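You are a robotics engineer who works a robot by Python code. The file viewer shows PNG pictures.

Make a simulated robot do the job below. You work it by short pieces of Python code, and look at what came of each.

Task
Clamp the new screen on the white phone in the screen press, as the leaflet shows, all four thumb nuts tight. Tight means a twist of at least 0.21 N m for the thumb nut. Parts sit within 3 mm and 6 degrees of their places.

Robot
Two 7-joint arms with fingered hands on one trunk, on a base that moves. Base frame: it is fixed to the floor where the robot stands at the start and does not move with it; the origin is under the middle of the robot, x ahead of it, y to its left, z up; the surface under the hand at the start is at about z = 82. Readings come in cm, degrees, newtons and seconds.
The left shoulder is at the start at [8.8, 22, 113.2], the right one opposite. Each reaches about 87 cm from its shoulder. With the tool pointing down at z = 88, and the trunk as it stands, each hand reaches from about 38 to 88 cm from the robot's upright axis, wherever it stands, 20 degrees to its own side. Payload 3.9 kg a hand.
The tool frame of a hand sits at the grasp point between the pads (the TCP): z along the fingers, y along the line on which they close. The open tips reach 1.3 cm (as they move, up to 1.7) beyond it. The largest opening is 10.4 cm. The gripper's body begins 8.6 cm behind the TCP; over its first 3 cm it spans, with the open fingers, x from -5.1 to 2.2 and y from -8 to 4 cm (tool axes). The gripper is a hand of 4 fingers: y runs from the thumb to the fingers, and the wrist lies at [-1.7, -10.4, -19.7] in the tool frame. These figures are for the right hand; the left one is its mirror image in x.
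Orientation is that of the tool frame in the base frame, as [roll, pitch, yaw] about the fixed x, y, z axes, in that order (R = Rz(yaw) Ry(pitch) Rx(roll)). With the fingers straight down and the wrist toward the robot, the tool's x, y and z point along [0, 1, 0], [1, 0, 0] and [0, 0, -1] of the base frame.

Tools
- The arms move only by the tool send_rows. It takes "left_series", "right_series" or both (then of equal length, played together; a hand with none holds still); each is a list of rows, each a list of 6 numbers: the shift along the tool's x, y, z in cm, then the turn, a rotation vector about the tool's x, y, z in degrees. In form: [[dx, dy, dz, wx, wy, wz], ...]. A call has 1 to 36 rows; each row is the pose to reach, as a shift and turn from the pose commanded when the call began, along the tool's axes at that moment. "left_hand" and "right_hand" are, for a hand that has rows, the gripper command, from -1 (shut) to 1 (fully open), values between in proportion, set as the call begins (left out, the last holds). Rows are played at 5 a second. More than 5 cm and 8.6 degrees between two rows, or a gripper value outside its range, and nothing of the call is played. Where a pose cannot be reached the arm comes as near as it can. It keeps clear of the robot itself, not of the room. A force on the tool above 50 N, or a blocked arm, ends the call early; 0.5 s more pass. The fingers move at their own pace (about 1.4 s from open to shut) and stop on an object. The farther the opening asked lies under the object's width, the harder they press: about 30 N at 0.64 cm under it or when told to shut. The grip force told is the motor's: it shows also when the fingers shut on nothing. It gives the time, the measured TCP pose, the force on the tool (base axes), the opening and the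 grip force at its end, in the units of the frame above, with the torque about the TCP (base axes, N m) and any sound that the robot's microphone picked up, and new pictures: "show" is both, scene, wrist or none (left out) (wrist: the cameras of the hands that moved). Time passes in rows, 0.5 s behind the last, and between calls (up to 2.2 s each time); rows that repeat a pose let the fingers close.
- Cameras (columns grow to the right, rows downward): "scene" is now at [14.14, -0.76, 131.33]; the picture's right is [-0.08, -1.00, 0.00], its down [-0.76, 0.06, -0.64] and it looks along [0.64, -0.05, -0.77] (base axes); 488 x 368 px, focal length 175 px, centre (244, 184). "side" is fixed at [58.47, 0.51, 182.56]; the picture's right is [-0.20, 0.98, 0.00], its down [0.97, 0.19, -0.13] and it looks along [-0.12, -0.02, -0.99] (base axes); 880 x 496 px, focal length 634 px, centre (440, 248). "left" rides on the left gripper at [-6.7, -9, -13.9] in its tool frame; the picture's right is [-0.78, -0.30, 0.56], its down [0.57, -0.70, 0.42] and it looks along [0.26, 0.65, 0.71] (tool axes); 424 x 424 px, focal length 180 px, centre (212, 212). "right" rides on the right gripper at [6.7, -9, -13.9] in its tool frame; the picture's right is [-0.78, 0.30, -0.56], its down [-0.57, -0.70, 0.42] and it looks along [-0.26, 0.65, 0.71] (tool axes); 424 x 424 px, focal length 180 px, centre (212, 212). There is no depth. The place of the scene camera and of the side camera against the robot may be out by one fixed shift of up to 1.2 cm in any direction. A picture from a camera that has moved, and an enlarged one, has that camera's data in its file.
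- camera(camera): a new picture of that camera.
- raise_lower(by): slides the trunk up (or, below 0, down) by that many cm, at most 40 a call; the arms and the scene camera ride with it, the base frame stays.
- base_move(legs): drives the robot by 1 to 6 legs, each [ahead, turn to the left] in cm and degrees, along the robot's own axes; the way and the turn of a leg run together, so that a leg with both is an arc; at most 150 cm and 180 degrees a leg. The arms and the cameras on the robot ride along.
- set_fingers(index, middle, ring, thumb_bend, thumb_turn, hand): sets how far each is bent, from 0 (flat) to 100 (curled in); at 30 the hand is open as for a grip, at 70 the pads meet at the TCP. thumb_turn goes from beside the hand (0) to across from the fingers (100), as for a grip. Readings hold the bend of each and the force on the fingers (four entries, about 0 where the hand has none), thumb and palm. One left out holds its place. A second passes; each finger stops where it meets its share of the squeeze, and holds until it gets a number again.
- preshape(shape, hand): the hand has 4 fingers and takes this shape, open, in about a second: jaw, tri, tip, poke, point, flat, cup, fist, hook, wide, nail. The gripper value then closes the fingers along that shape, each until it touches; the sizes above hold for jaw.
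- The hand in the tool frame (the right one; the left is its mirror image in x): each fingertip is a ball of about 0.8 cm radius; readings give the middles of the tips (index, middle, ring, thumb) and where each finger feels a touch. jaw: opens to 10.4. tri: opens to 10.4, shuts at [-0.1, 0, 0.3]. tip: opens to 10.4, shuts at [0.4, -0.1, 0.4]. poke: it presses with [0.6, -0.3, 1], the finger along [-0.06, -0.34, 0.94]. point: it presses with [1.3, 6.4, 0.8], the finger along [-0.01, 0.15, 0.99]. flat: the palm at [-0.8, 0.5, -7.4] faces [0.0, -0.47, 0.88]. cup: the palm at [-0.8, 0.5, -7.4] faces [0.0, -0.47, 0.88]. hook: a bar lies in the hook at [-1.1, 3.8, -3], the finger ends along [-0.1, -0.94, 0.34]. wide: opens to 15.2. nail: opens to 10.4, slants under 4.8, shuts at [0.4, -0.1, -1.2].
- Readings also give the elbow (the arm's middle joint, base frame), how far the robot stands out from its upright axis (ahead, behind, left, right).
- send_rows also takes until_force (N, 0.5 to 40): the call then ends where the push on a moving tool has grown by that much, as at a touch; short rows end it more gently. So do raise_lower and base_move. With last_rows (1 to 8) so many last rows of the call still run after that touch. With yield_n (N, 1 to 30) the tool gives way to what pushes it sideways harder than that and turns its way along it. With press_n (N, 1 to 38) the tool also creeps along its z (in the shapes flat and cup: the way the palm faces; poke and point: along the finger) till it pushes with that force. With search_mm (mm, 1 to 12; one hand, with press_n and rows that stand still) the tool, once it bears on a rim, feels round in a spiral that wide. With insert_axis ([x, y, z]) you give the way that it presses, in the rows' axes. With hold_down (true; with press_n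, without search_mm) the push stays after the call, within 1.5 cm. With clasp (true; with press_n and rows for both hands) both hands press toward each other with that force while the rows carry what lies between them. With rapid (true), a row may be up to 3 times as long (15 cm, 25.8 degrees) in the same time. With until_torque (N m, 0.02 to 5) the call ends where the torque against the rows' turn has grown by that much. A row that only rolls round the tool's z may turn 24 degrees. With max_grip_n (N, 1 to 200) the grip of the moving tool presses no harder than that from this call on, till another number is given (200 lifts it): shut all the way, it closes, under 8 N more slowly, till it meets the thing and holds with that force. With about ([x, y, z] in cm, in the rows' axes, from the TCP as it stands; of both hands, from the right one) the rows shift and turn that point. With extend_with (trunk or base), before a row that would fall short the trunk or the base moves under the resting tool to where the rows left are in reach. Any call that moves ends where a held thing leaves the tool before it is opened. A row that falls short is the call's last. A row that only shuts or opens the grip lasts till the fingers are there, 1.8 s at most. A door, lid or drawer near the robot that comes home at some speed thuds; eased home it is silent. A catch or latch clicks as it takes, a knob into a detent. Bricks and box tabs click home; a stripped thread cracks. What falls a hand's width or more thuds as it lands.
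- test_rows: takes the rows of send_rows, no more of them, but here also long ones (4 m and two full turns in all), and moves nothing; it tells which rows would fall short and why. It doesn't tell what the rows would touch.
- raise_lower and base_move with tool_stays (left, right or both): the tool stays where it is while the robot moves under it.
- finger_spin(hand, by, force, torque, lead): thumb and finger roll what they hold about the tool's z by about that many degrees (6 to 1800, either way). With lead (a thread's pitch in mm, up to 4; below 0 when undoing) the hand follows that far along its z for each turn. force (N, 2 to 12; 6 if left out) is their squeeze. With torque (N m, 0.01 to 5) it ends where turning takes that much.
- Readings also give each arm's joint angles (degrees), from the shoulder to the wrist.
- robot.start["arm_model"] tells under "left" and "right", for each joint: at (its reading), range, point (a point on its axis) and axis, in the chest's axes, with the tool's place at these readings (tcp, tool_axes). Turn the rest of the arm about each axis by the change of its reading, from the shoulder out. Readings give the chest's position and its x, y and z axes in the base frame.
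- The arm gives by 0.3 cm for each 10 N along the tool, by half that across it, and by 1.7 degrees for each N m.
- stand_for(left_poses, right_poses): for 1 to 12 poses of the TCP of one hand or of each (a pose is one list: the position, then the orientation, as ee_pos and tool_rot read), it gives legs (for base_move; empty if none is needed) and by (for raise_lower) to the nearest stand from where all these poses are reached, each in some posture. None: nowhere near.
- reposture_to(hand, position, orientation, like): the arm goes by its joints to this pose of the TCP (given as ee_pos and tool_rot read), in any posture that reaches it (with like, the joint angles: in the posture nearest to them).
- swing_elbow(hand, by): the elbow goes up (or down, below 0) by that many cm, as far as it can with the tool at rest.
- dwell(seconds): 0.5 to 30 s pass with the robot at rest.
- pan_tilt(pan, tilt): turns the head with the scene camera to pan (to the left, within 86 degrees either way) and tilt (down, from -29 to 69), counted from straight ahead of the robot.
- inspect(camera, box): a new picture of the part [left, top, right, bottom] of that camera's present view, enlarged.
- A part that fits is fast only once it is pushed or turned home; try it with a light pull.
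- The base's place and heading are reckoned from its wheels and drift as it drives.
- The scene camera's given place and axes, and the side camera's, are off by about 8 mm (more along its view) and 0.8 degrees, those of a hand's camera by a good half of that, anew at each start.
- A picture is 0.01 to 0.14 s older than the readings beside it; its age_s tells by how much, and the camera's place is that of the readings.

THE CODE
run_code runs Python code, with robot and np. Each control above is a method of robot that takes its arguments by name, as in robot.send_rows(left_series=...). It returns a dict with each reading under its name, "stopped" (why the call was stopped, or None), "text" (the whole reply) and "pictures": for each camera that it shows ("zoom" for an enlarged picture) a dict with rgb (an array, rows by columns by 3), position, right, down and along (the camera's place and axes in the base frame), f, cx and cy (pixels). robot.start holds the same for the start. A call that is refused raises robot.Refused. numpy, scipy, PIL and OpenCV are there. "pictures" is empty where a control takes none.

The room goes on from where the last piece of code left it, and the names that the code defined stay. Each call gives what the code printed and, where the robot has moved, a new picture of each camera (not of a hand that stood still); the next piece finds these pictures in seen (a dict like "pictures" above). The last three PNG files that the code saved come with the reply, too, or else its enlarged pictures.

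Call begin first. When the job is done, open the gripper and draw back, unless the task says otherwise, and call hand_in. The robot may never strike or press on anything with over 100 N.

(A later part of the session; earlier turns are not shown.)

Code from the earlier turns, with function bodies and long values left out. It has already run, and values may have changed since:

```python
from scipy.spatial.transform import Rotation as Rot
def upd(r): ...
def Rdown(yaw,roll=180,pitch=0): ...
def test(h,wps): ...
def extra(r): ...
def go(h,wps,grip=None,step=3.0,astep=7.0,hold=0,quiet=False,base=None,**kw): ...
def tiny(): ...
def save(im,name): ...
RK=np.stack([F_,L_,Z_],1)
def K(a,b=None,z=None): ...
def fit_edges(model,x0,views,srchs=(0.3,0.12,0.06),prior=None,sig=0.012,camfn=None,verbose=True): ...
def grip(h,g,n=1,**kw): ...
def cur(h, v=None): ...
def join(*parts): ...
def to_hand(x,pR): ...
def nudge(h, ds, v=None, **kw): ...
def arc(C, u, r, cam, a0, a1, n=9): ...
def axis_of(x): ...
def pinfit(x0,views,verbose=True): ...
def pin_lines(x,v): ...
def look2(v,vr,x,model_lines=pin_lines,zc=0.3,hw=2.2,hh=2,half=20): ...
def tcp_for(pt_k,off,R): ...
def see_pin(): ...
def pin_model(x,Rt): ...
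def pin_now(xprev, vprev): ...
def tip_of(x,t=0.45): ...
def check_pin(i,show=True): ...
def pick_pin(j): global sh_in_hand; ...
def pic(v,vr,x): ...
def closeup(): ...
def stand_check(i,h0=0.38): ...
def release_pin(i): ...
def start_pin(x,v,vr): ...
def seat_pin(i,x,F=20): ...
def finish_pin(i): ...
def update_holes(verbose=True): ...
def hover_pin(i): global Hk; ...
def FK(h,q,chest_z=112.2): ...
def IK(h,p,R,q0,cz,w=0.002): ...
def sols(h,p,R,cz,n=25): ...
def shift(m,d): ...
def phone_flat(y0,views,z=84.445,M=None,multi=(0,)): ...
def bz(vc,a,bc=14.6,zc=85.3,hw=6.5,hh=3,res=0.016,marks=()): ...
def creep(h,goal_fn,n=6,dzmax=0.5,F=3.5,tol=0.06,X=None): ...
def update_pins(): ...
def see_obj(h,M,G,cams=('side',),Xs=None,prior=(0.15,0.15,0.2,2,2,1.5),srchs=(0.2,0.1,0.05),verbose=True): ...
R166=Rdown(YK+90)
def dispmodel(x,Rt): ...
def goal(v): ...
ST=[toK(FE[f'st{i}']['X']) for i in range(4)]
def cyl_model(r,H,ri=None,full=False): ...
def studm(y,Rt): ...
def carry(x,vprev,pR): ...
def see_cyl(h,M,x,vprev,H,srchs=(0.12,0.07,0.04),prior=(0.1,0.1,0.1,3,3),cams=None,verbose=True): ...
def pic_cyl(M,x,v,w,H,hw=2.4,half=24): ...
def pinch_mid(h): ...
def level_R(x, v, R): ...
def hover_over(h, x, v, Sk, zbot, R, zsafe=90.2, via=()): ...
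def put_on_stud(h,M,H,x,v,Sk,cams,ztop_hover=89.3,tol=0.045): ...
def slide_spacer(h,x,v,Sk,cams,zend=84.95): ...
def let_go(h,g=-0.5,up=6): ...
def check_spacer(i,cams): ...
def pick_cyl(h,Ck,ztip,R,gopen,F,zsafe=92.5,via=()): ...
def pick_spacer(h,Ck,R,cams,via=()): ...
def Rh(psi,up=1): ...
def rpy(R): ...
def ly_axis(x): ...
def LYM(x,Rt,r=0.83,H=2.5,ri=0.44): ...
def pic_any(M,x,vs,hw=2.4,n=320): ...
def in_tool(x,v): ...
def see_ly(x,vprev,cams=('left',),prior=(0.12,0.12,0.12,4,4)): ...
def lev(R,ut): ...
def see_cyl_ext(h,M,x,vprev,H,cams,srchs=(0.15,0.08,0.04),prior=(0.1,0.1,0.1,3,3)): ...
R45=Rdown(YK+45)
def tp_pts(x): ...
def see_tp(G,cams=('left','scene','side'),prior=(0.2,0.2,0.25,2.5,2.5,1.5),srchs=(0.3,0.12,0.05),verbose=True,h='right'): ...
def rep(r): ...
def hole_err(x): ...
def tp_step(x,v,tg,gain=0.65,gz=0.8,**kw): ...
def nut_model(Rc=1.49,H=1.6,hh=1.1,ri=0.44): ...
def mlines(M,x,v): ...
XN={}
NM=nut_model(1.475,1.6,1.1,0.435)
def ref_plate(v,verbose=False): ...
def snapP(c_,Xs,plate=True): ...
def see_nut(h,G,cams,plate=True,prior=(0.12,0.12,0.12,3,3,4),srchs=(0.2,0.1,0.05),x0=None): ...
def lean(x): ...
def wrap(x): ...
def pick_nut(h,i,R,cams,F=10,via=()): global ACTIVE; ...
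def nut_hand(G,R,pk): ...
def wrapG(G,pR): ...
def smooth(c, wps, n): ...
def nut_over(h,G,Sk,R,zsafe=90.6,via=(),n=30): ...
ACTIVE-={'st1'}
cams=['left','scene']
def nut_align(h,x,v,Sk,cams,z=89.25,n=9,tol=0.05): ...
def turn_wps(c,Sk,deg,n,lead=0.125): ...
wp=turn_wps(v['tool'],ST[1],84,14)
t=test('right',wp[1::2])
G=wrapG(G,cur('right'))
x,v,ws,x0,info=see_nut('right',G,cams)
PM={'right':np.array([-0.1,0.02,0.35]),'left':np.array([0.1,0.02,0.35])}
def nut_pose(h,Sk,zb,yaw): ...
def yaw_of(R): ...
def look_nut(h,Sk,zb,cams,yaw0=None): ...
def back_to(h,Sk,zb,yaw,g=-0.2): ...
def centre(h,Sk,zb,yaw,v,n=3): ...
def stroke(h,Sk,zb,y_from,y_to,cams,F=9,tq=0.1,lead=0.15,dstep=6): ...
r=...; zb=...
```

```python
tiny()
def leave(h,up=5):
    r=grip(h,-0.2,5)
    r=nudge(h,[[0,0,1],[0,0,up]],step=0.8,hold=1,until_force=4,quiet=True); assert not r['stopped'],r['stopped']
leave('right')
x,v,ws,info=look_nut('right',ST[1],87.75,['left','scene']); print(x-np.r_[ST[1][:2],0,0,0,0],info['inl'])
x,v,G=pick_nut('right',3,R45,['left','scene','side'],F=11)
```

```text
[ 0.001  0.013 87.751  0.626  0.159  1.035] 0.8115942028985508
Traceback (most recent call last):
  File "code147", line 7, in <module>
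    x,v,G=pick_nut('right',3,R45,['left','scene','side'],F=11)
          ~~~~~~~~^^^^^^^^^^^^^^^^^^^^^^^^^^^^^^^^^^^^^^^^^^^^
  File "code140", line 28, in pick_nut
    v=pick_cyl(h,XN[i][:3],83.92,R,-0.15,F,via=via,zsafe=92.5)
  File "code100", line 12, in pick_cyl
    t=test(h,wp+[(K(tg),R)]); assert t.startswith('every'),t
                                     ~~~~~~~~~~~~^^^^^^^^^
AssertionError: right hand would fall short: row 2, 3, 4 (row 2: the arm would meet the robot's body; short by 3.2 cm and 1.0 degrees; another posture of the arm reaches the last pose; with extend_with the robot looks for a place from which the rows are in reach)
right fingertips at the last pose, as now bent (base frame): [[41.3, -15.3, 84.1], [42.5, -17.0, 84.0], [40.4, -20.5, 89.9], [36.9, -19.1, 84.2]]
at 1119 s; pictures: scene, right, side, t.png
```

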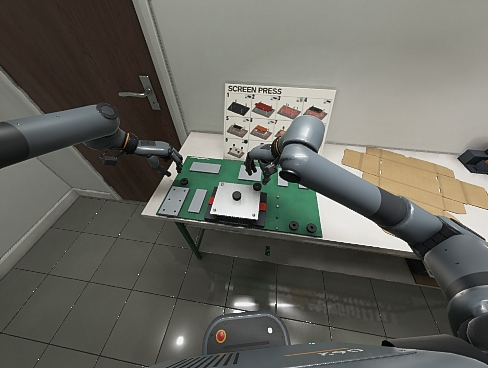

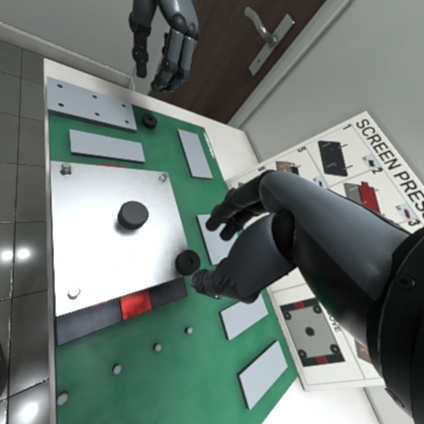

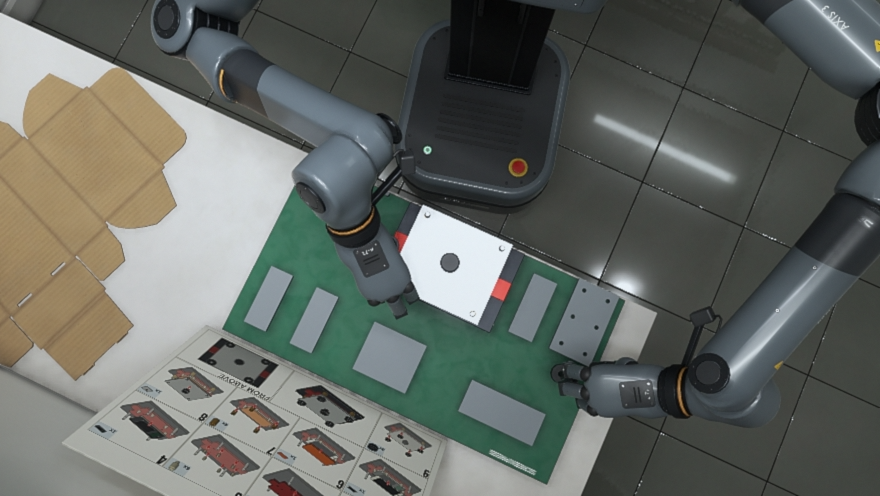

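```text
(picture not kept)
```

```python
tiny()
r=upd(robot.raise_lower(by=10,tool_stays='both')); print(r['stopped'],r['chest position'],r['right_joint angles'],r['left_joint angles'])
for i in (3,2):
    print('nut',i,test('right',[(K(XN[i][0],XN[i][1],93),R45),(K(XN[i][0],XN[i][1],84.2),R45)]).split('\n')[0][:150])
for i in range(4):
    print('stud',i,test('right',[(K(ST[i][0],ST[i][1],93),R166)]+[(K(ST[i][0],ST[i][1],89.3),Rdown(y)) for y in (200,160,120,80,120,160,200)]).split('\n')[0][:170])
```

```text
None [0.11, -0.04, 125.51] [27.2, 45.6, -45.2, 121.1, 34.1, -66.8, 29.5] [70.0, 64.8, -87.0, 76.7, 147.7, -46.4, -71.6]
nut 3 every row is in reach
nut 2 every row is in reach
stud 0 every row is in reach
stud 1 every row is in reach
stud 2 every row is in reach
stud 3 every row is in reach
at 1121 s; pictures: scene, side, t.png
```

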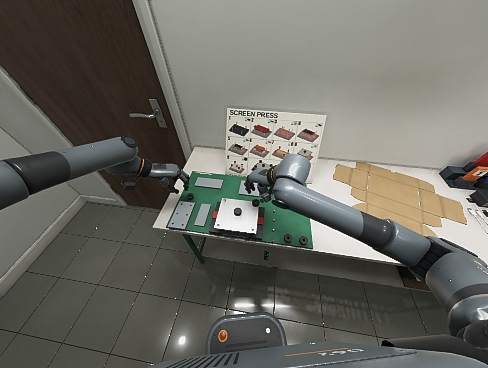

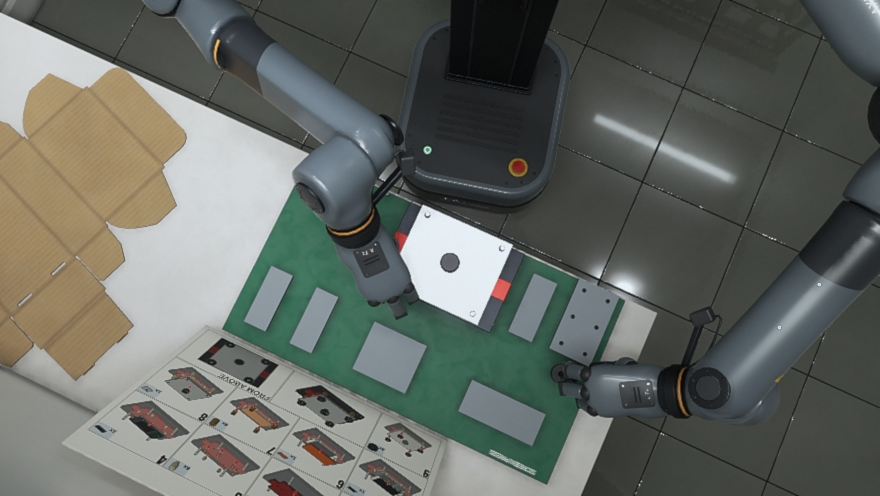

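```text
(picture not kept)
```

```python
tiny()
x,v,G=pick_nut('right',3,R45,['left','scene','side'],F=11)
```

```text
opening 4.16 [[0.88, 2.95, 0.45], [-1.13, 3.03, 0.49], [0.05, -3.01, 0.34]]
before pinch [-0.01  -0.04   0.059]
pinch 2.27 [4.8, 4.1, 0.0, 0.0, 8.8, 0.0] [[0.79, 1.73, 0.42], [-1.13, 1.67, 0.39], [0.03, -2.12, 0.19]] [-0.01, 0.01, 0.2]
gripped [ -5.085 -19.552  82.825  -1.515   0.529   1.304] 0.6601941747572816
None [5.4, 4.5, 0.0, 0.0, 9.5, 0.0] [-0.13, -0.11, 0.01]
   [ -5.024 -19.49   83.242  -1.355   0.76    2.508] drift [-0.005  0.027 -0.008  0.127  0.235  1.159] 0.6868686868686869 [5.4, 4.5, 0.0, 0.0, 9.5, 0.0]
   [ -5.02  -19.492  83.23   -1.355   0.755   3.038] drift [ 0.003 -0.005 -0.011 -0.001 -0.006  0.532] 0.6804123711340206 [5.4, 4.5, 0.0, 0.1, 9.5, 0.1]
at 1136 s; pictures: scene, right, side, t.png
```

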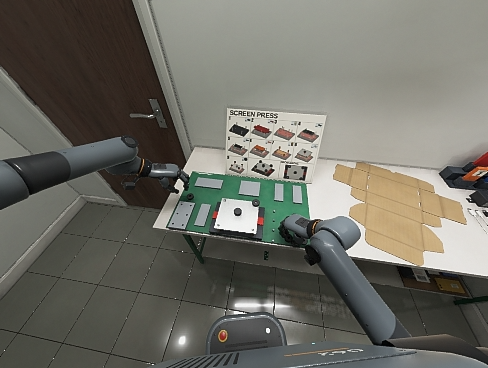

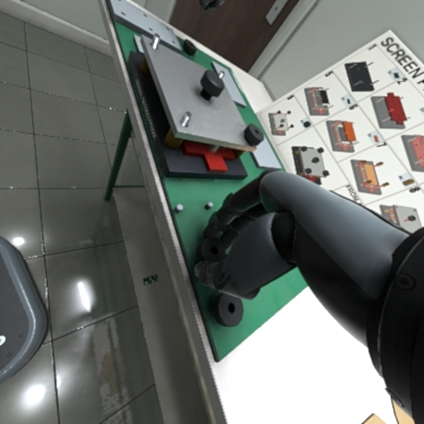

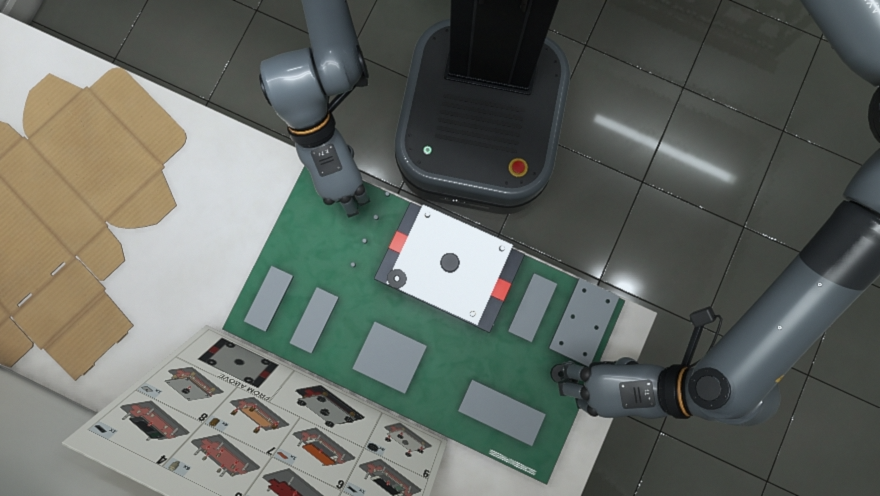

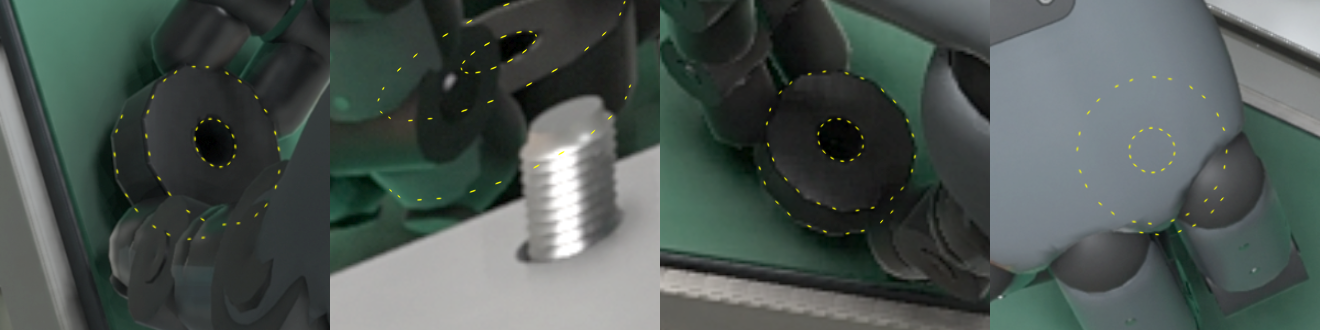

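```python
tiny()
ACTIVE-={'st2'}
G=nut_over('right',G,ST[2],R166,zsafe=91.2,n=32)
cams=['left','scene']
x,v,ws,x0,info=see_nut('right',G,cams); G=to_hand(x,v['tool']); print(x-np.r_[ST[2][:2],0,0,0,0],lean(x),x-x0,info['inl'],[w.get('pl') for w in [v]+ws])
x,v=nut_align('right',x,v,ST[2],cams)
G=to_hand(x,v['tool']); x,v,ws,x0,info=see_nut('right',G,cams); print(x[:3]-np.r_[ST[2][:2],0],lean(x),info)
save(pic_any(NM,x,[v]+ws,hw=3.2,n=400),'t.png')
```

```text
carried None 2.16 [5.8, 3.4, 0.1, 0.0, 8.2, 0.0] [20.5, 13.7, -41.2, 112.6, 39.6, -79.4, -18.3]
[ -0.124  -0.019  89.812  -0.251  -1.043 -12.224] [-1.008  0.36 ] [ 0.034  0.047  0.014 -0.332 -1.073 -0.031] 0.8035714285714286 [(22, 0.95), (33, 0.85), (21, 0.71)]
   [-0.083  0.007 89.531] [-0.742  0.484] 0.75 [5.8, 3.3, 0.1, 0.0, 8.3, 0.1]
   [ 0.007  0.058 89.237] [-0.349 -1.341] 0.79 [5.8, 3.5, 0.0, 0.1, 8.2, 0.0]
   [ 0.04   0.065 89.123] [ 0.118 -1.09 ] 0.84 [5.8, 3.4, 0.0, 0.1, 8.1, 0.1]
   [-0.052  0.043 89.369] [0.578 2.105] 0.8 [5.8, 3.5, 0.0, 0.0, 8.2, 0.0]
   [ 0.041  0.055 89.171] [ 0.186 -1.171] 0.84 [5.8, 3.5, 0.0, 0.0, 8.2, 0.0]
   [-0.026  0.029 89.248] [-0.309 -0.067] 0.72 [5.8, 3.4, 0.1, 0.0, 8.2, 0.0]
[-0.015  0.048 89.22 ] [-0.245 -0.529] {'n': 60, 'inl': 0.8, 'med': 0.009849650414192956, 'sd': array([0.009, 0.013, 0.008, 0.449, 0.34 , 1.025])}
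at 1147 s; pictures: scene, right, side, t.png
```

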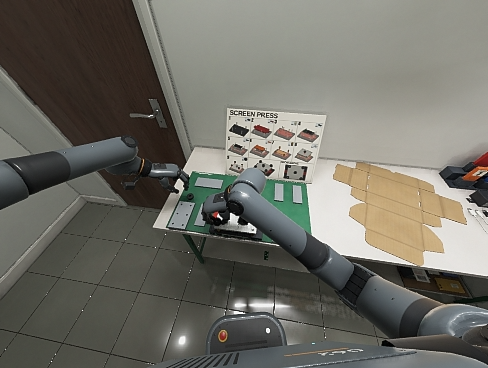

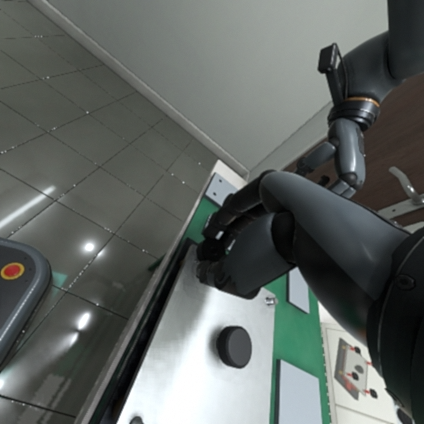

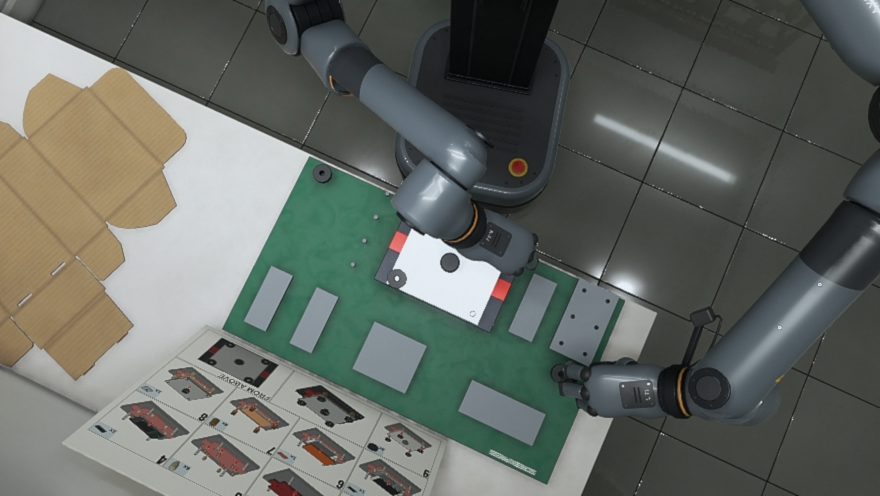

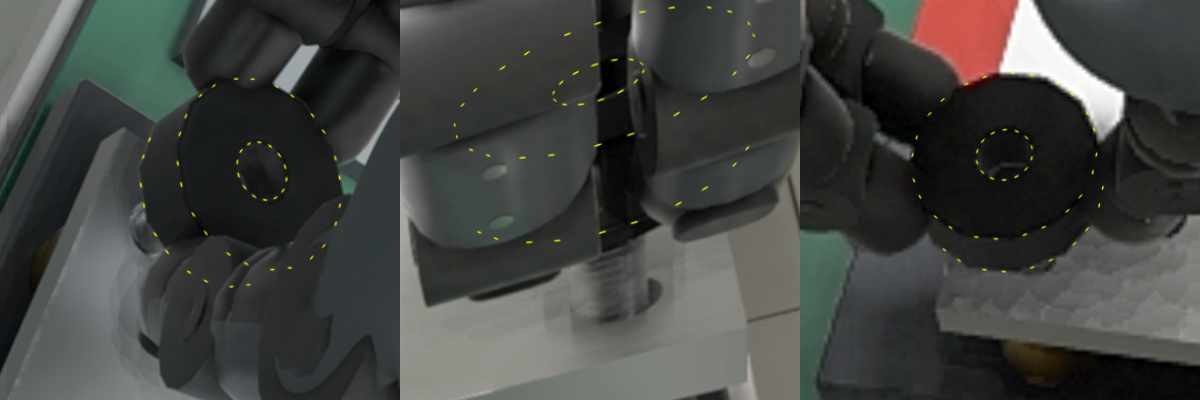

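```python
tiny()
def nut_start(h,x,v,Sk,cams,deg=84):
    G=to_hand(x,v['tool']); e=x[:2]-Sk[:2]
    r=nudge(h,[[-0.5*e[0],-0.5*e[1],-0.1],[-0.5*e[0],-0.5*e[1],88.15-x[2]]],step=0.06,hold=1,until_force=3,quiet=True); print(r['stopped'] is not None,r[h+'_ft_force'],r[h+'_finger forces'])
    x,v,ws,x0,info=see_nut(h,G,cams); print(x-np.r_[Sk[:2],0,0,0,0],lean(x),x-x0,info['inl'])
    if x[2]<88.4:
        G=to_hand(x,v['tool']); wp=turn_wps(v['tool'],Sk,deg,14)
        t=test(h,wp[1::2]); assert t.startswith('every'),t
        r=go(h,wp,base=v['tool'],hold=2,quiet=True,until_torque=0.12); print(r['stopped'],r[h+'_ft_force'],r[h+'_torque'],r[h+'_finger forces'],r[h+'_tool_rot'])
        G=wrapG(G,cur(h))
        x,v,ws,x0,info=see_nut(h,G,cams); print(x-np.r_[Sk[:2],0,0,0,0],lean(x),x-x0,info['inl'])
    save(pic_any(NM,x,[v]+ws,hw=3.2,n=400),'t.png')
    return x,v
x,v=nut_start('right',x,v,ST[2],cams)
```

```text
True [-1.6, 0.5, 0.1] [5.5, 4.6, 0.0, 0.0, 9.0, 0.1]
[  0.033   0.029  88.216   1.512  -1.549 -14.4  ] [-1.722 -1.303] [ 0.059  0.011  0.011  1.01  -1.364 -2.221] 0.6923076923076923
None [-0.6, 0.0, 0.3] [0.01, 0.05, 0.03] [5.2, 4.4, 0.0, 0.0, 8.7, 0.0] [178.5, -1.3, 82.5]
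[-0.004  0.022 88.236  0.251  0.24  -3.488] [ 0.233 -0.258] [-0.17   0.008  0.056  1.363  2.158  4.702] 0.7777777777777778
at 1155 s; pictures: scene, right, side, t.png
```

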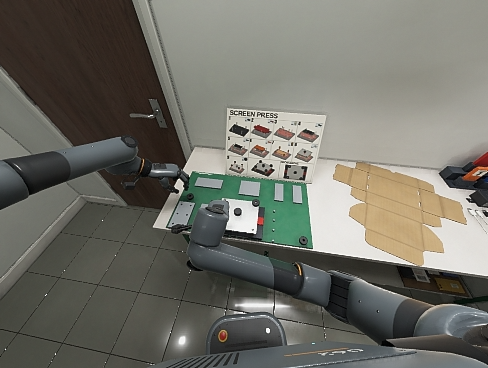

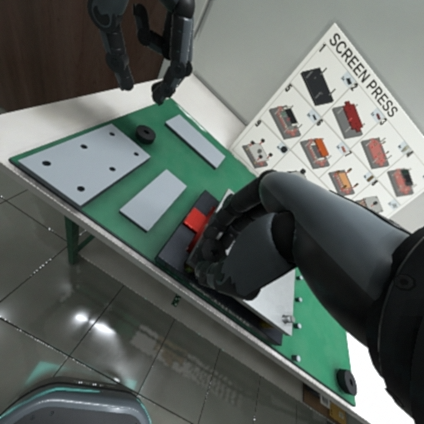

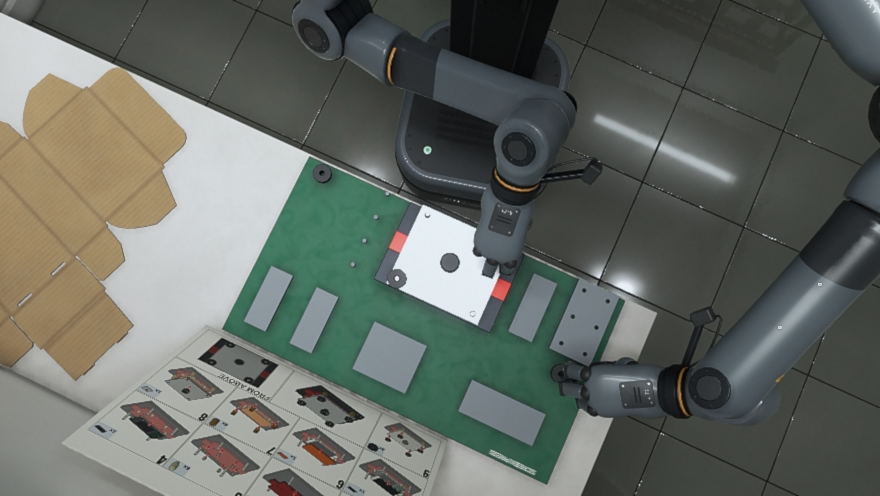

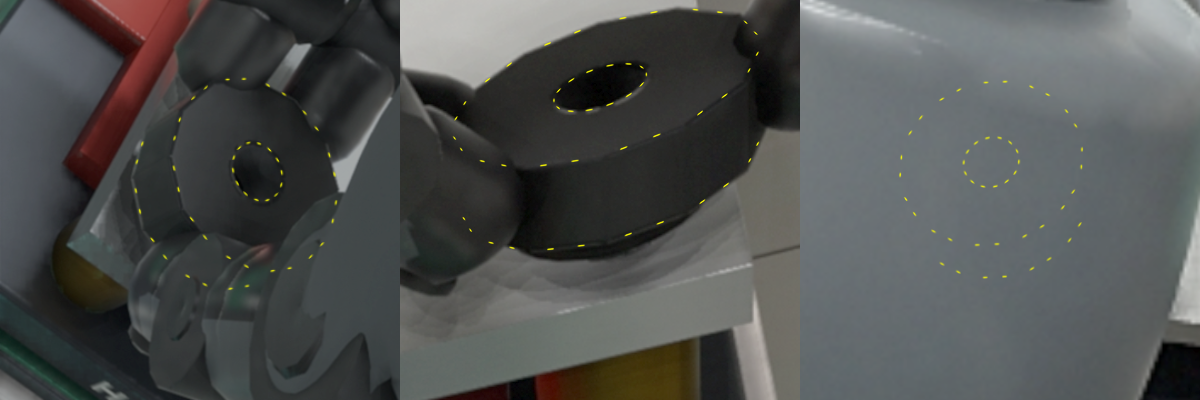

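```python
tiny()
def run_down(h,Sk,zb,y_from,y_to,cams,nmax=14):
    for k in range(nmax):
        zb,turned,r=stroke(h,Sk,zb,y_from,y_to,cams,F=11,tq=0.09,lead=0.125)
        zb-=0.125*turned/360
        if r['stopped'] or zb<87.70: break
    return zb
zb=run_down('right',ST[2],x[2],200,80,cams); print(zb)
```

```text
z 88.237 off [ 0. -0.] lean [-0.3 -0.3] inl 0.79 grip [5.5, 4.1] 7.4 [-0.56, 1.11, 0.13] | turned 120 [0.9, -0.7, 1.0] [0.0, -0.03, 0.02] None []
z 88.191 off [-0.01 -0.  ] lean [-0.3 -0.5] inl 0.74 grip [5.9, 3.4] 8.1 [-0.43, 0.54, 0.03] | turned 120 [-1.9, -1.5, -0.3] [-0.03, 0.04, 0.0] None []
z 88.150 off [-0.01  0.01] lean [ 0.  -0.5] inl 0.75 grip [5.7, 5.8] 9.0 [-1.18, 0.85, 0.04] | turned 120 [-0.7, 3.6, 0.0] [0.0, 0.02, 0.01] None []
z 88.115 off [-0.  0.] lean [-0.5 -0.4] inl 0.76 grip [4.6, 5.4] 9.3 [0.25, 0.29, -0.04] | turned 120 [-1.1, 0.0, 1.6] [0.02, -0.02, 0.02] None []
z 88.073 off [-0.01  0.  ] lean [-0.2 -0.4] inl 0.74 grip [4.5, 5.6] 10.6 [-0.2, -0.21, 0.32] | turned 120 [1.0, 0.1, 1.2] [-0.02, -0.06, 0.05] None []
z 88.016 off [0.   0.01] lean [-0.2 -0.7] inl 0.72 grip [5.2, 5.6] 8.3 [-0.54, 0.98, -0.05] | turned 120 [-0.1, 1.0, -0.8] [-0.01, -0.03, 0.0] None []
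z 87.995 off [ 0.01 -0.01] lean [-0.9 -0.2] inl 0.80 grip [5.4, 3.8] 8.6 [-0.29, 0.41, 0.32] | turned 120 [-2.7, -2.9, -0.3] [0.01, 0.05, 0.05] None []
z 87.943 off [ 0.01 -0.01] lean [-0.9 -0.3] inl 0.82 grip [4.9, 4.9] 9.2 [-0.51, 0.08, 0.07] | turned 120 [-0.6, 0.1, 2.3] [-0.02, 0.01, -0.01] None []
z 87.890 off [-0.  0.] lean [ 0.1 -0.9] inl 0.77 grip [3.5, 4.9] 8.0 [-0.09, 0.25, 0.15] | turned 120 [-0.6, -1.3, 0.5] [-0.01, -0.02, 0.02] None []
z 87.861 off [-0.01 -0.  ] lean [-0.1 -0.6] inl 0.72 grip [2.8, 4.6] 6.6 [-0.06, 0.62, 0.07] | turned 120 [1.1, -2.5, -0.3] [-0.02, -0.03, 0.03] None []
z 87.818 off [ 0. -0.] lean [-0.7 -0.4] inl 0.81 grip [5.6, 4.1] 8.8 [-0.7, 0.34, 0.15] | turned 120 [0.2, 0.4, 0.6] [0.01, -0.01, 0.06] None []
z 87.779 off [ 0.   -0.01] lean [-0.5 -0.6] inl 0.70 grip [8.0, 4.0] 10.0 [-0.64, 0.92, 0.17] | turned 63 [-0.4, 0.8, 0.9] [0.0, -0.03, 0.06] stopped in row 11 (right hand): the torque grew by the amount asked; the commanded pose is now the measured one []
87.75706736903217
at 1313 s; pictures: scene, right, side, t.png
```

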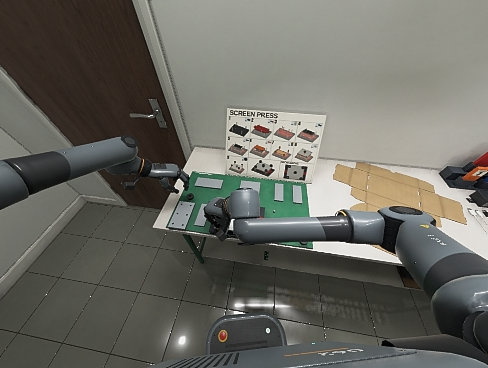

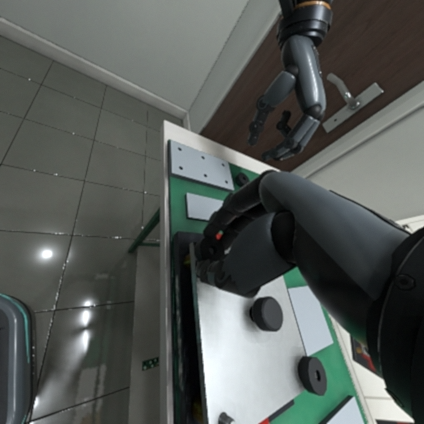

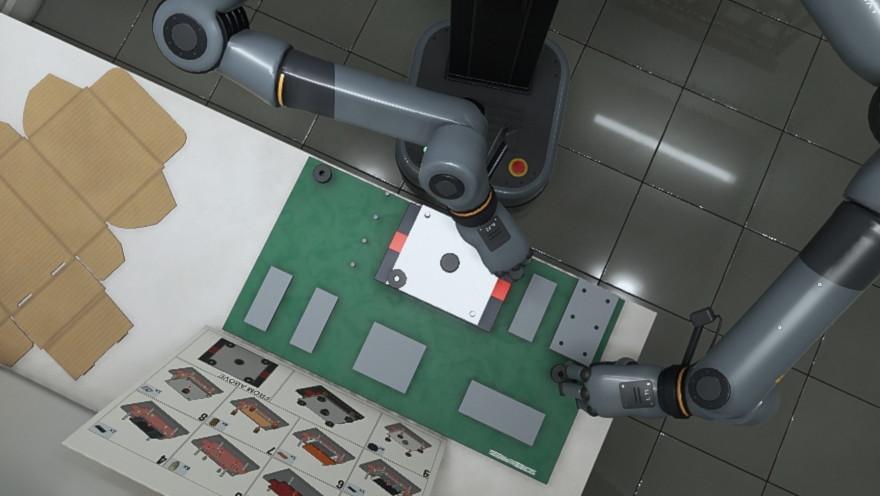

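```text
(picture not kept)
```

```python
tiny()
leave('right')
x,v,G=pick_nut('right',2,R45,['left','scene','side'],F=11,via=[(K(-4,-10,94.5),R45)])
```

```text
opening 4.45 [[0.84, 2.97, 0.39], [-1.1, 3.0, 0.33], [-0.05, -3.14, 0.17]]
before pinch [-0.027 -0.041  0.07 ]
pinch 2.17 [5.4, 5.2, 0.0, 0.0, 9.9, 0.1] [[0.82, 1.9, 0.4], [-1.14, 1.68, 0.42], [-0.02, -2.03, 0.29]] [0.13, 0.08, 0.11]
gripped [ -5.071 -24.849  82.828  -1.45    1.037  -4.487] 0.7596153846153846
None [5.4, 5.2, 0.1, 0.1, 10.0, 0.0] [-0.2, 0.02, -0.15]
   [ -5.05  -24.718  83.246  -1.463   0.805  -4.703] drift [ 0.008 -0.002  0.005  0.035 -0.151 -0.167] 0.6822429906542056 [5.4, 5.2, 0.1, 0.1, 10.0, 0.0]
   [ -5.061 -24.719  83.247  -1.494   0.888  -4.999] drift [-0.006 -0.003  0.001 -0.035  0.073 -0.289] 0.6915887850467289 [5.4, 5.2, 0.0, 0.1, 10.0, 0.1]
at 1332 s; pictures: scene, right, side, t.png
```

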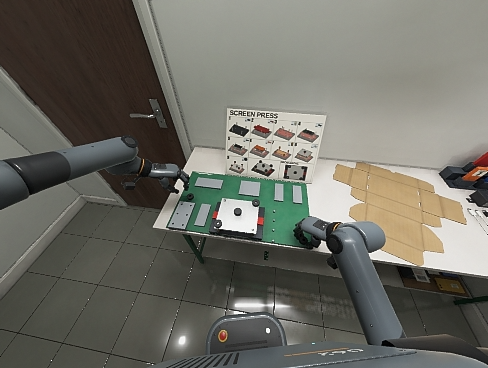

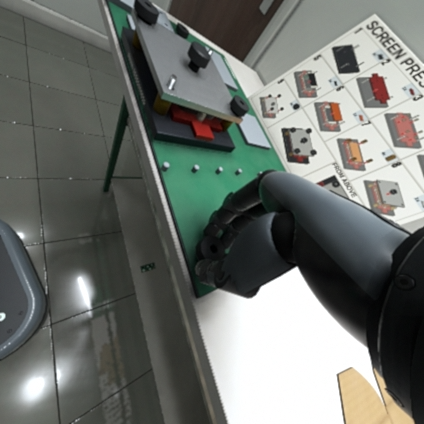

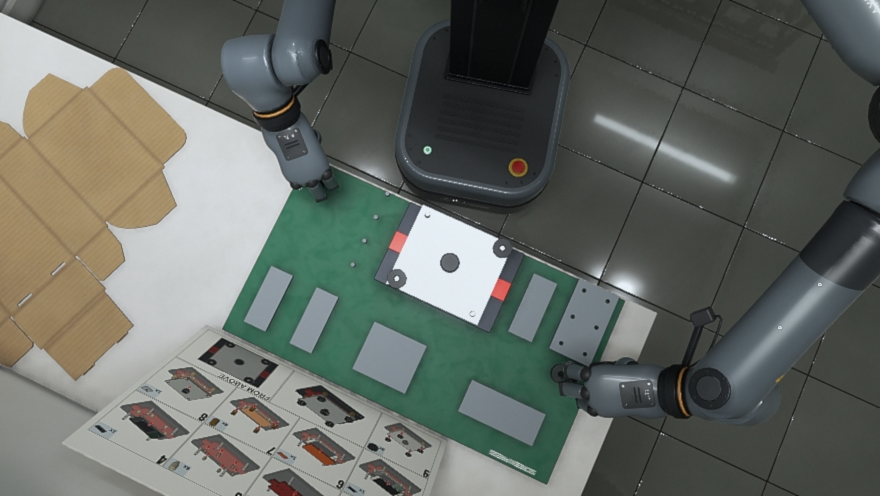

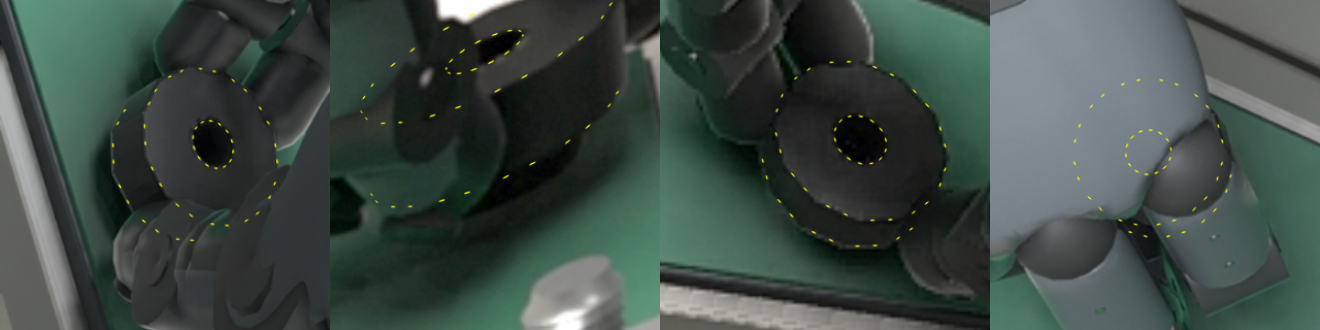

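```python
tiny()
ACTIVE-={'st3'}
G=nut_over('right',G,ST[3],Rdown(175),zsafe=90.8,n=30)
x,v,ws,x0,info=see_nut('right',G,cams); G=to_hand(x,v['tool']); print(x-np.r_[ST[3][:2],0,0,0,0],lean(x),x-x0,info['inl'],[w.get('pl') for w in [v]+ws])
x,v=nut_align('right',x,v,ST[3],cams)
G=to_hand(x,v['tool']); x,v,ws,x0,info=see_nut('right',G,cams); print(x[:3]-np.r_[ST[3][:2],0],lean(x),info['inl'])
save(pic_any(NM,x,[v]+ws,hw=3.2,n=400),'u.png')
if np.hypot(*(x[:2]-ST[3][:2]))<0.08 and info['inl']>0.6:
    x,v=nut_start('right',x,v,ST[3],cams)
```

```text
carried None 2.09 [4.9, 4.8, 0.1, 0.0, 8.7, 0.0] [6.1, 16.6, -23.0, 124.1, 49.6, -93.4, -40.4]
[ -0.119  -0.081  89.889  -0.099  -0.597 -11.93 ] [-0.582  0.161] [-0.024 -0.028  0.024 -0.352 -0.789 -0.276] 0.6197183098591549 [(24, 0.92), (42, 0.9), (36, 0.86)]
   [ 0.016 -0.133 89.543] [-0.82 -0.88] 0.59 [4.9, 4.8, 0.1, 0.0, 8.7, 0.0]
   [-0.015  0.031 89.195] [-1.449 -1.519] 0.82 [4.9, 4.8, 0.1, 0.1, 8.8, 0.1]
   [ 0.045 -0.022 89.246] [-0.854 -0.005] 0.74 [5.0, 4.8, 0.0, 0.0, 8.7, 0.0]
   [ 0.031 -0.025 89.245] [-0.327  0.237] 0.73 [5.0, 4.9, 0.0, 0.1, 8.8, 0.0]
[ 0.035 -0.037 89.246] [-0.622  0.666] 0.7808219178082192
True [0.0, 0.0, -0.8] [5.8, 4.9, 0.0, 0.0, 9.8, 0.1]
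[ -0.123  -0.077  88.999  -1.234  -2.211 -13.614] [-2.046  1.485] [ 0.002  0.006  0.022 -0.768 -1.508 -1.347] 0.7121212121212122
at 1344 s; pictures: scene, right, side, u.png, t.png
```

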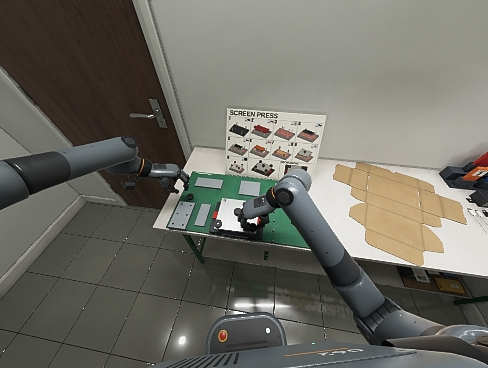

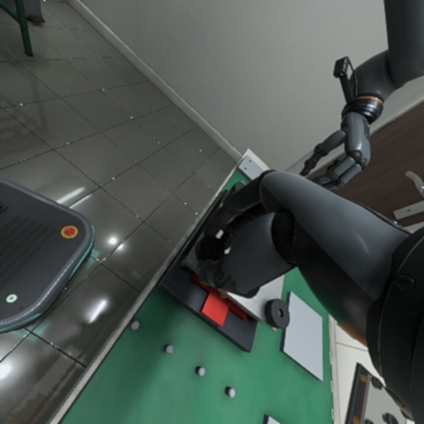

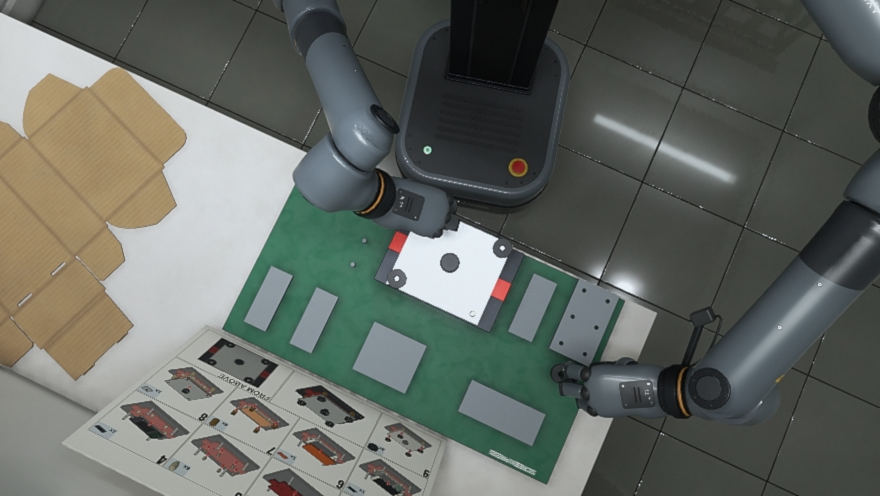

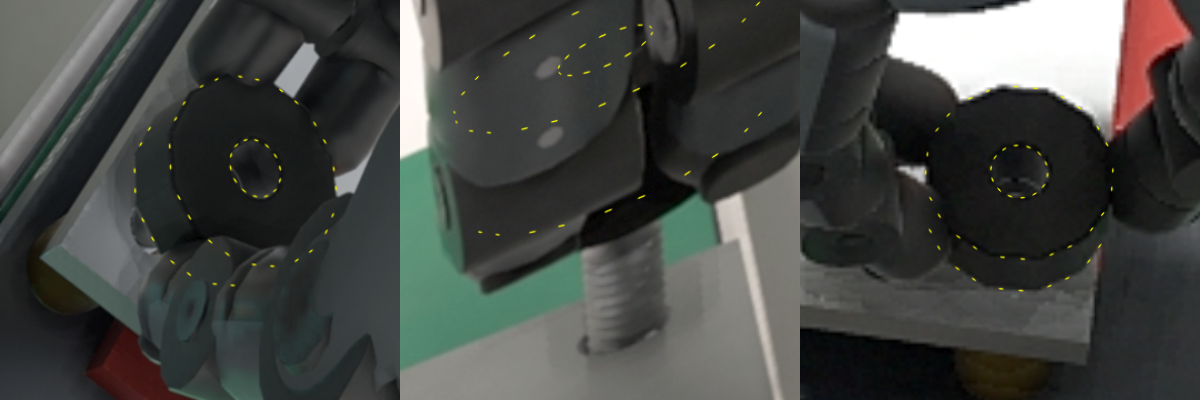

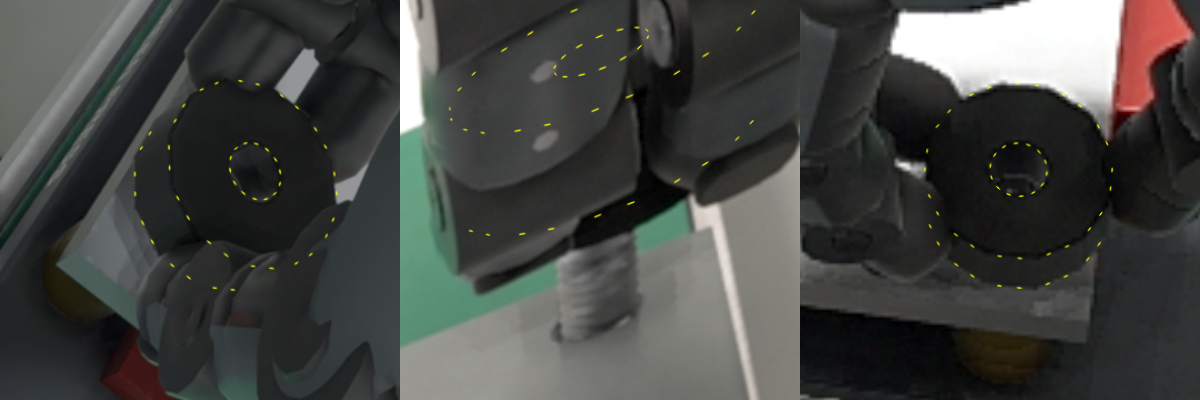

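```python
tiny()
for att in range(3):
    x,v=nut_align('right',x,v,ST[3],cams,z=89.02,n=6,tol=0.05)
    if np.hypot(*(x[:2]-ST[3][:2]))<0.08:
        x,v=nut_start('right',x,v,ST[3],cams)
    if x[2]<88.4: break
```

```text
[ 0.002 -0.108 88.889] [ 1.192 -0.381] 0.69 [6.3, 4.5, 0.1, 0.1, 9.7, 0.0]
   [-0.048  0.09  89.055] [ 0.71  -1.309] 0.77 [6.3, 4.5, 0.1, 0.0, 9.7, 0.0]
   [-0.075  0.006 89.041] [0.468 2.265] 0.57 [6.3, 4.4, 0.1, 0.0, 9.7, 0.0]
   [ 0.051  0.049 88.966] [ 0.118 -0.94 ] 0.78 [6.1, 4.3, 0.0, 0.0, 9.3, 0.0]
   [ 0.019 -0.028 89.093] [ 3.481 -0.239] 0.77 [6.1, 4.3, 0.0, 0.0, 9.5, 0.0]
   [-0.045  0.09  88.99 ] [ 1.588 -1.498] 0.71 [6.1, 4.5, 0.0, 0.1, 9.5, 0.1]
   [ 0.051 -0.023 89.101] [-0.091  0.169] 0.77 [6.1, 4.4, 0.0, 0.1, 9.4, 0.0]
   [-0.037 -0.033 89.112] [0.036 0.543] 0.7 [6.0, 4.5, 0.0, 0.1, 9.5, 0.0]
True [0.6, -0.8, 2.6] [5.4, 5.2, 0.1, 0.0, 9.5, 0.0]
[  0.044  -0.003  88.214   0.887  -2.003 -13.459] [-2.089 -0.645] [ 0.1   -0.003 -0.071  1.498 -2.019 -2.993] 0.7037037037037037
None [-1.4, -2.3, -0.1] [-0.01, 0.02, 0.03] [4.9, 5.0, 0.0, 0.1, 10.3, 0.0] [180.0, 0.8, 90.7]
[-0.022 -0.026 88.202  0.023  0.317 -7.454] [ 0.315 -0.043] [-0.087  0.054  0.018  1.9    1.516  0.002] 0.8333333333333334
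at 1356 s; pictures: scene, right, side, t.png
```

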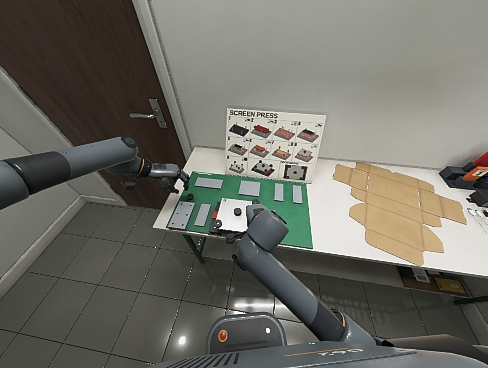

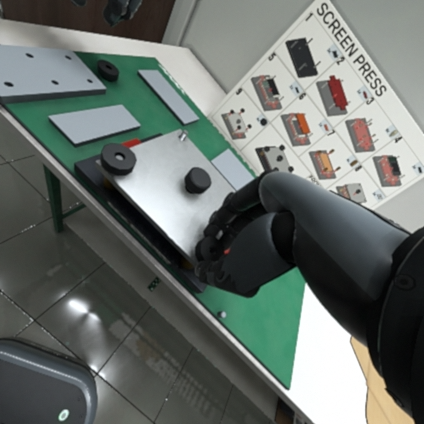

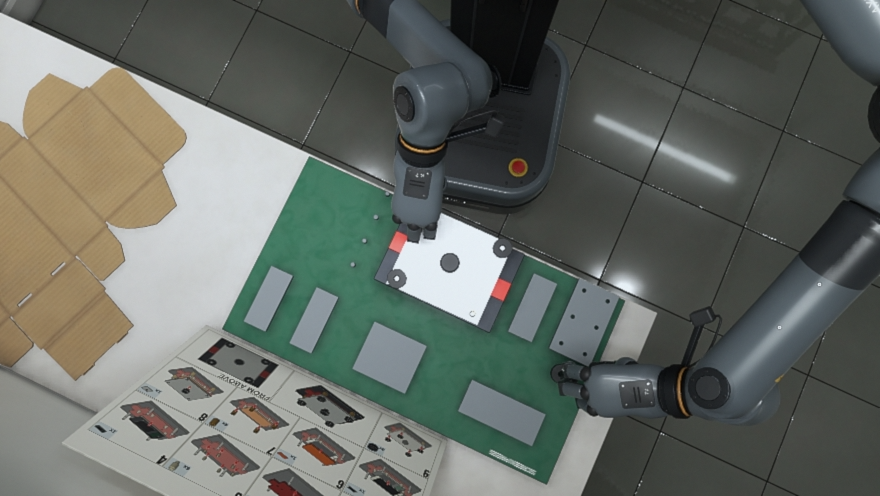

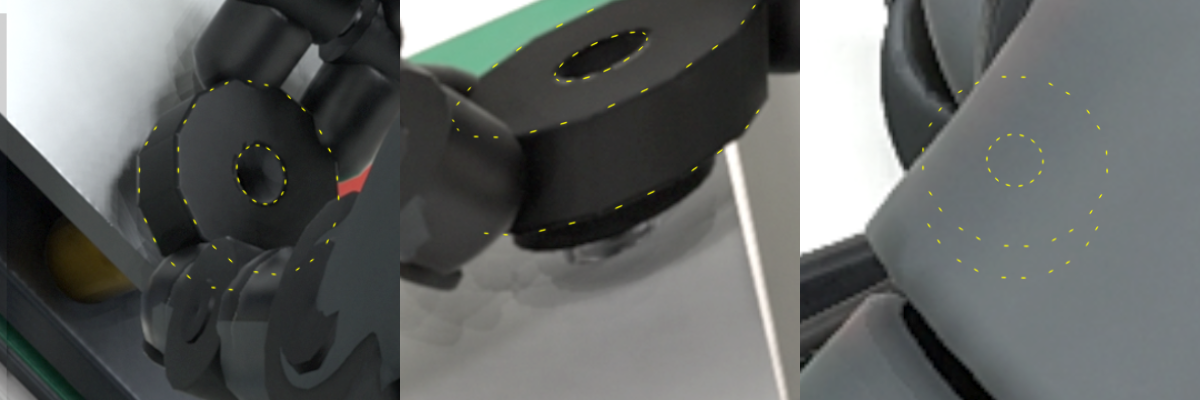

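```python
tiny()
t=test('right',[nut_pose('right',ST[3],88.1,y) for y in (110,140,170,205,170,130,85)]); print(t[:60]); assert t.startswith('every')
zb=run_down('right',ST[3],x[2],205,85,cams); print(zb)
```

```text
every row is in reach
right fingertips at the last pose, as 
z 88.217 off [-0.   -0.02] lean [-0.1 -0.5] inl 0.76 grip [2.4, 4.3] 7.7 [0.15, -0.5, 0.03] | turned 120 [0.2, 0.2, 1.4] [0.01, -0.01, 0.02] None []
z 88.176 off [ 0.   -0.02] lean [-0.4 -0.4] inl 0.74 grip [6.7, 3.4] 9.3 [-0.07, 0.47, 0.02] | turned 120 [-2.0, 0.7, -0.5] [0.05, 0.01, 0.08] None []
z 88.137 off [ 0.01 -0.02] lean [-0.5 -0.2] inl 0.74 grip [6.9, 4.9] 9.6 [-0.55, 0.99, 0.67] | turned 120 [0.2, -0.3, 0.9] [0.0, -0.01, 0.02] None []
z 88.096 off [ 0.   -0.02] lean [-0.2 -0.6] inl 0.74 grip [8.3, 4.6] 10.0 [-1.05, 1.18, -0.08] | turned 120 [2.4, -0.8, -0.4] [-0.02, 0.0, 0.06] None []
z 88.054 off [-0.02 -0.01] lean [ 0.4 -1. ] inl 0.69 grip [4.3, 3.9] 6.6 [-0.06, 1.06, 0.02] | turned 120 [1.2, 0.1, -0.1] [0.0, -0.01, 0.0] None []
z 88.012 off [-0.01 -0.02] lean [ 0.2 -0.6] inl 0.75 grip [4.3, 2.5] 6.9 [-0.38, -0.19, 0.1] | turned 120 [0.6, 0.8, 0.2] [-0.01, -0.01, 0.04] None []
z 87.971 off [-0.01 -0.03] lean [-0.  -0.5] inl 0.74 grip [8.5, 3.9] 9.6 [-1.02, 1.1, 0.2] | turned 120 [-0.2, -3.2, 0.8] [0.0, -0.04, 0.05] None []
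z 87.930 off [ 0.01 -0.03] lean [-0.5 -0.3] inl 0.71 grip [2.8, 3.6] 7.0 [0.09, -0.33, 0.03] | turned 120 [-0.5, -0.4, 0.4] [0.01, -0.03, 0.0] None []
z 87.894 off [ 0.01 -0.03] lean [-0.7 -0.1] inl 0.76 grip [3.3, 4.0] 6.8 [-0.06, 0.38, 0.18] | turned 120 [-0.9, -1.9, -0.6] [-0.02, 0.01, 0.01] None []
z 87.855 off [ 0.01 -0.02] lean [-0.3 -0.4] inl 0.75 grip [5.7, 3.9] 10.1 [0.24, 0.12, 0.08] | turned 120 [-1.8, -0.4, 0.8] [0.03, -0.03, 0.02] None []
z 87.805 off [ 0.01 -0.04] lean [-0.8 -0.2] inl 0.68 grip [5.8, 3.9] 9.0 [-0.58, 0.46, 0.24] | turned 120 [-3.3, 0.5, -0.2] [0.01, 0.0, 0.02] None []
z 87.767 off [ 0.01 -0.04] lean [-0.6 -0.4] inl 0.74 grip [5.6, 4.1] 10.1 [-0.16, -0.23, -0.05] | turned 87 [-1.4, -1.7, 0.9] [-0.03, 0.01, 0.07] stopped in row 15 (right hand): the torque grew by the amount asked; the commanded pose is now the measured one []
87.73649765612262
at 1516 s; pictures: scene, right, side, t.png
```

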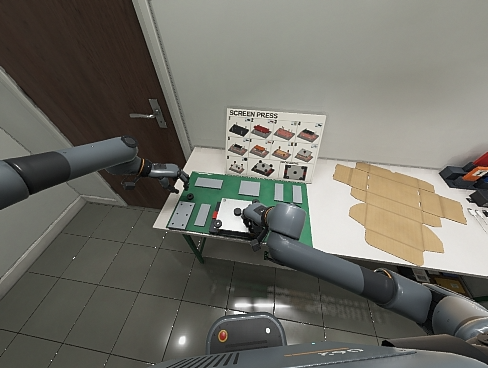

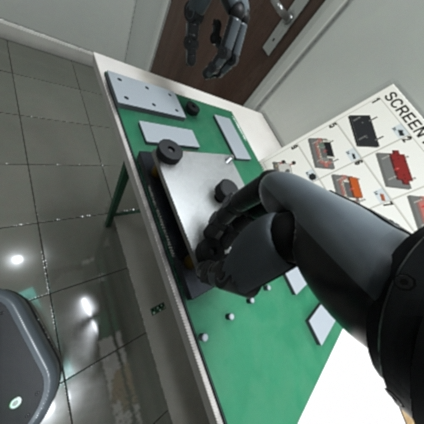

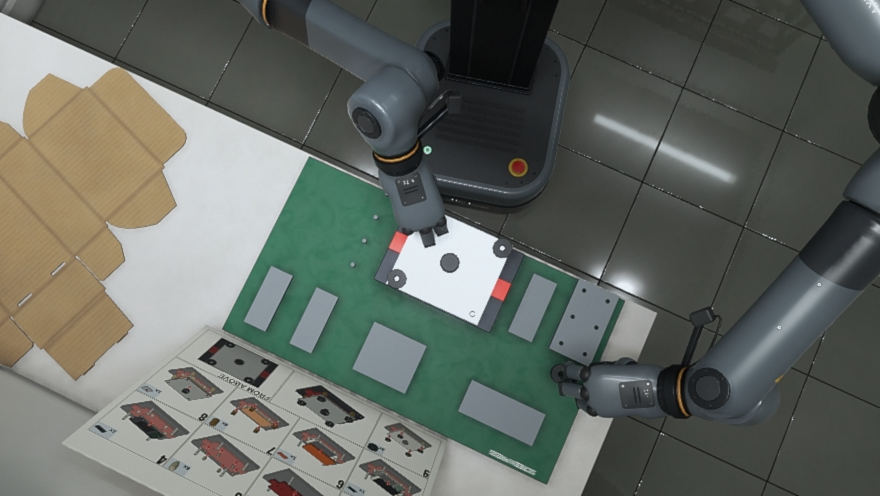

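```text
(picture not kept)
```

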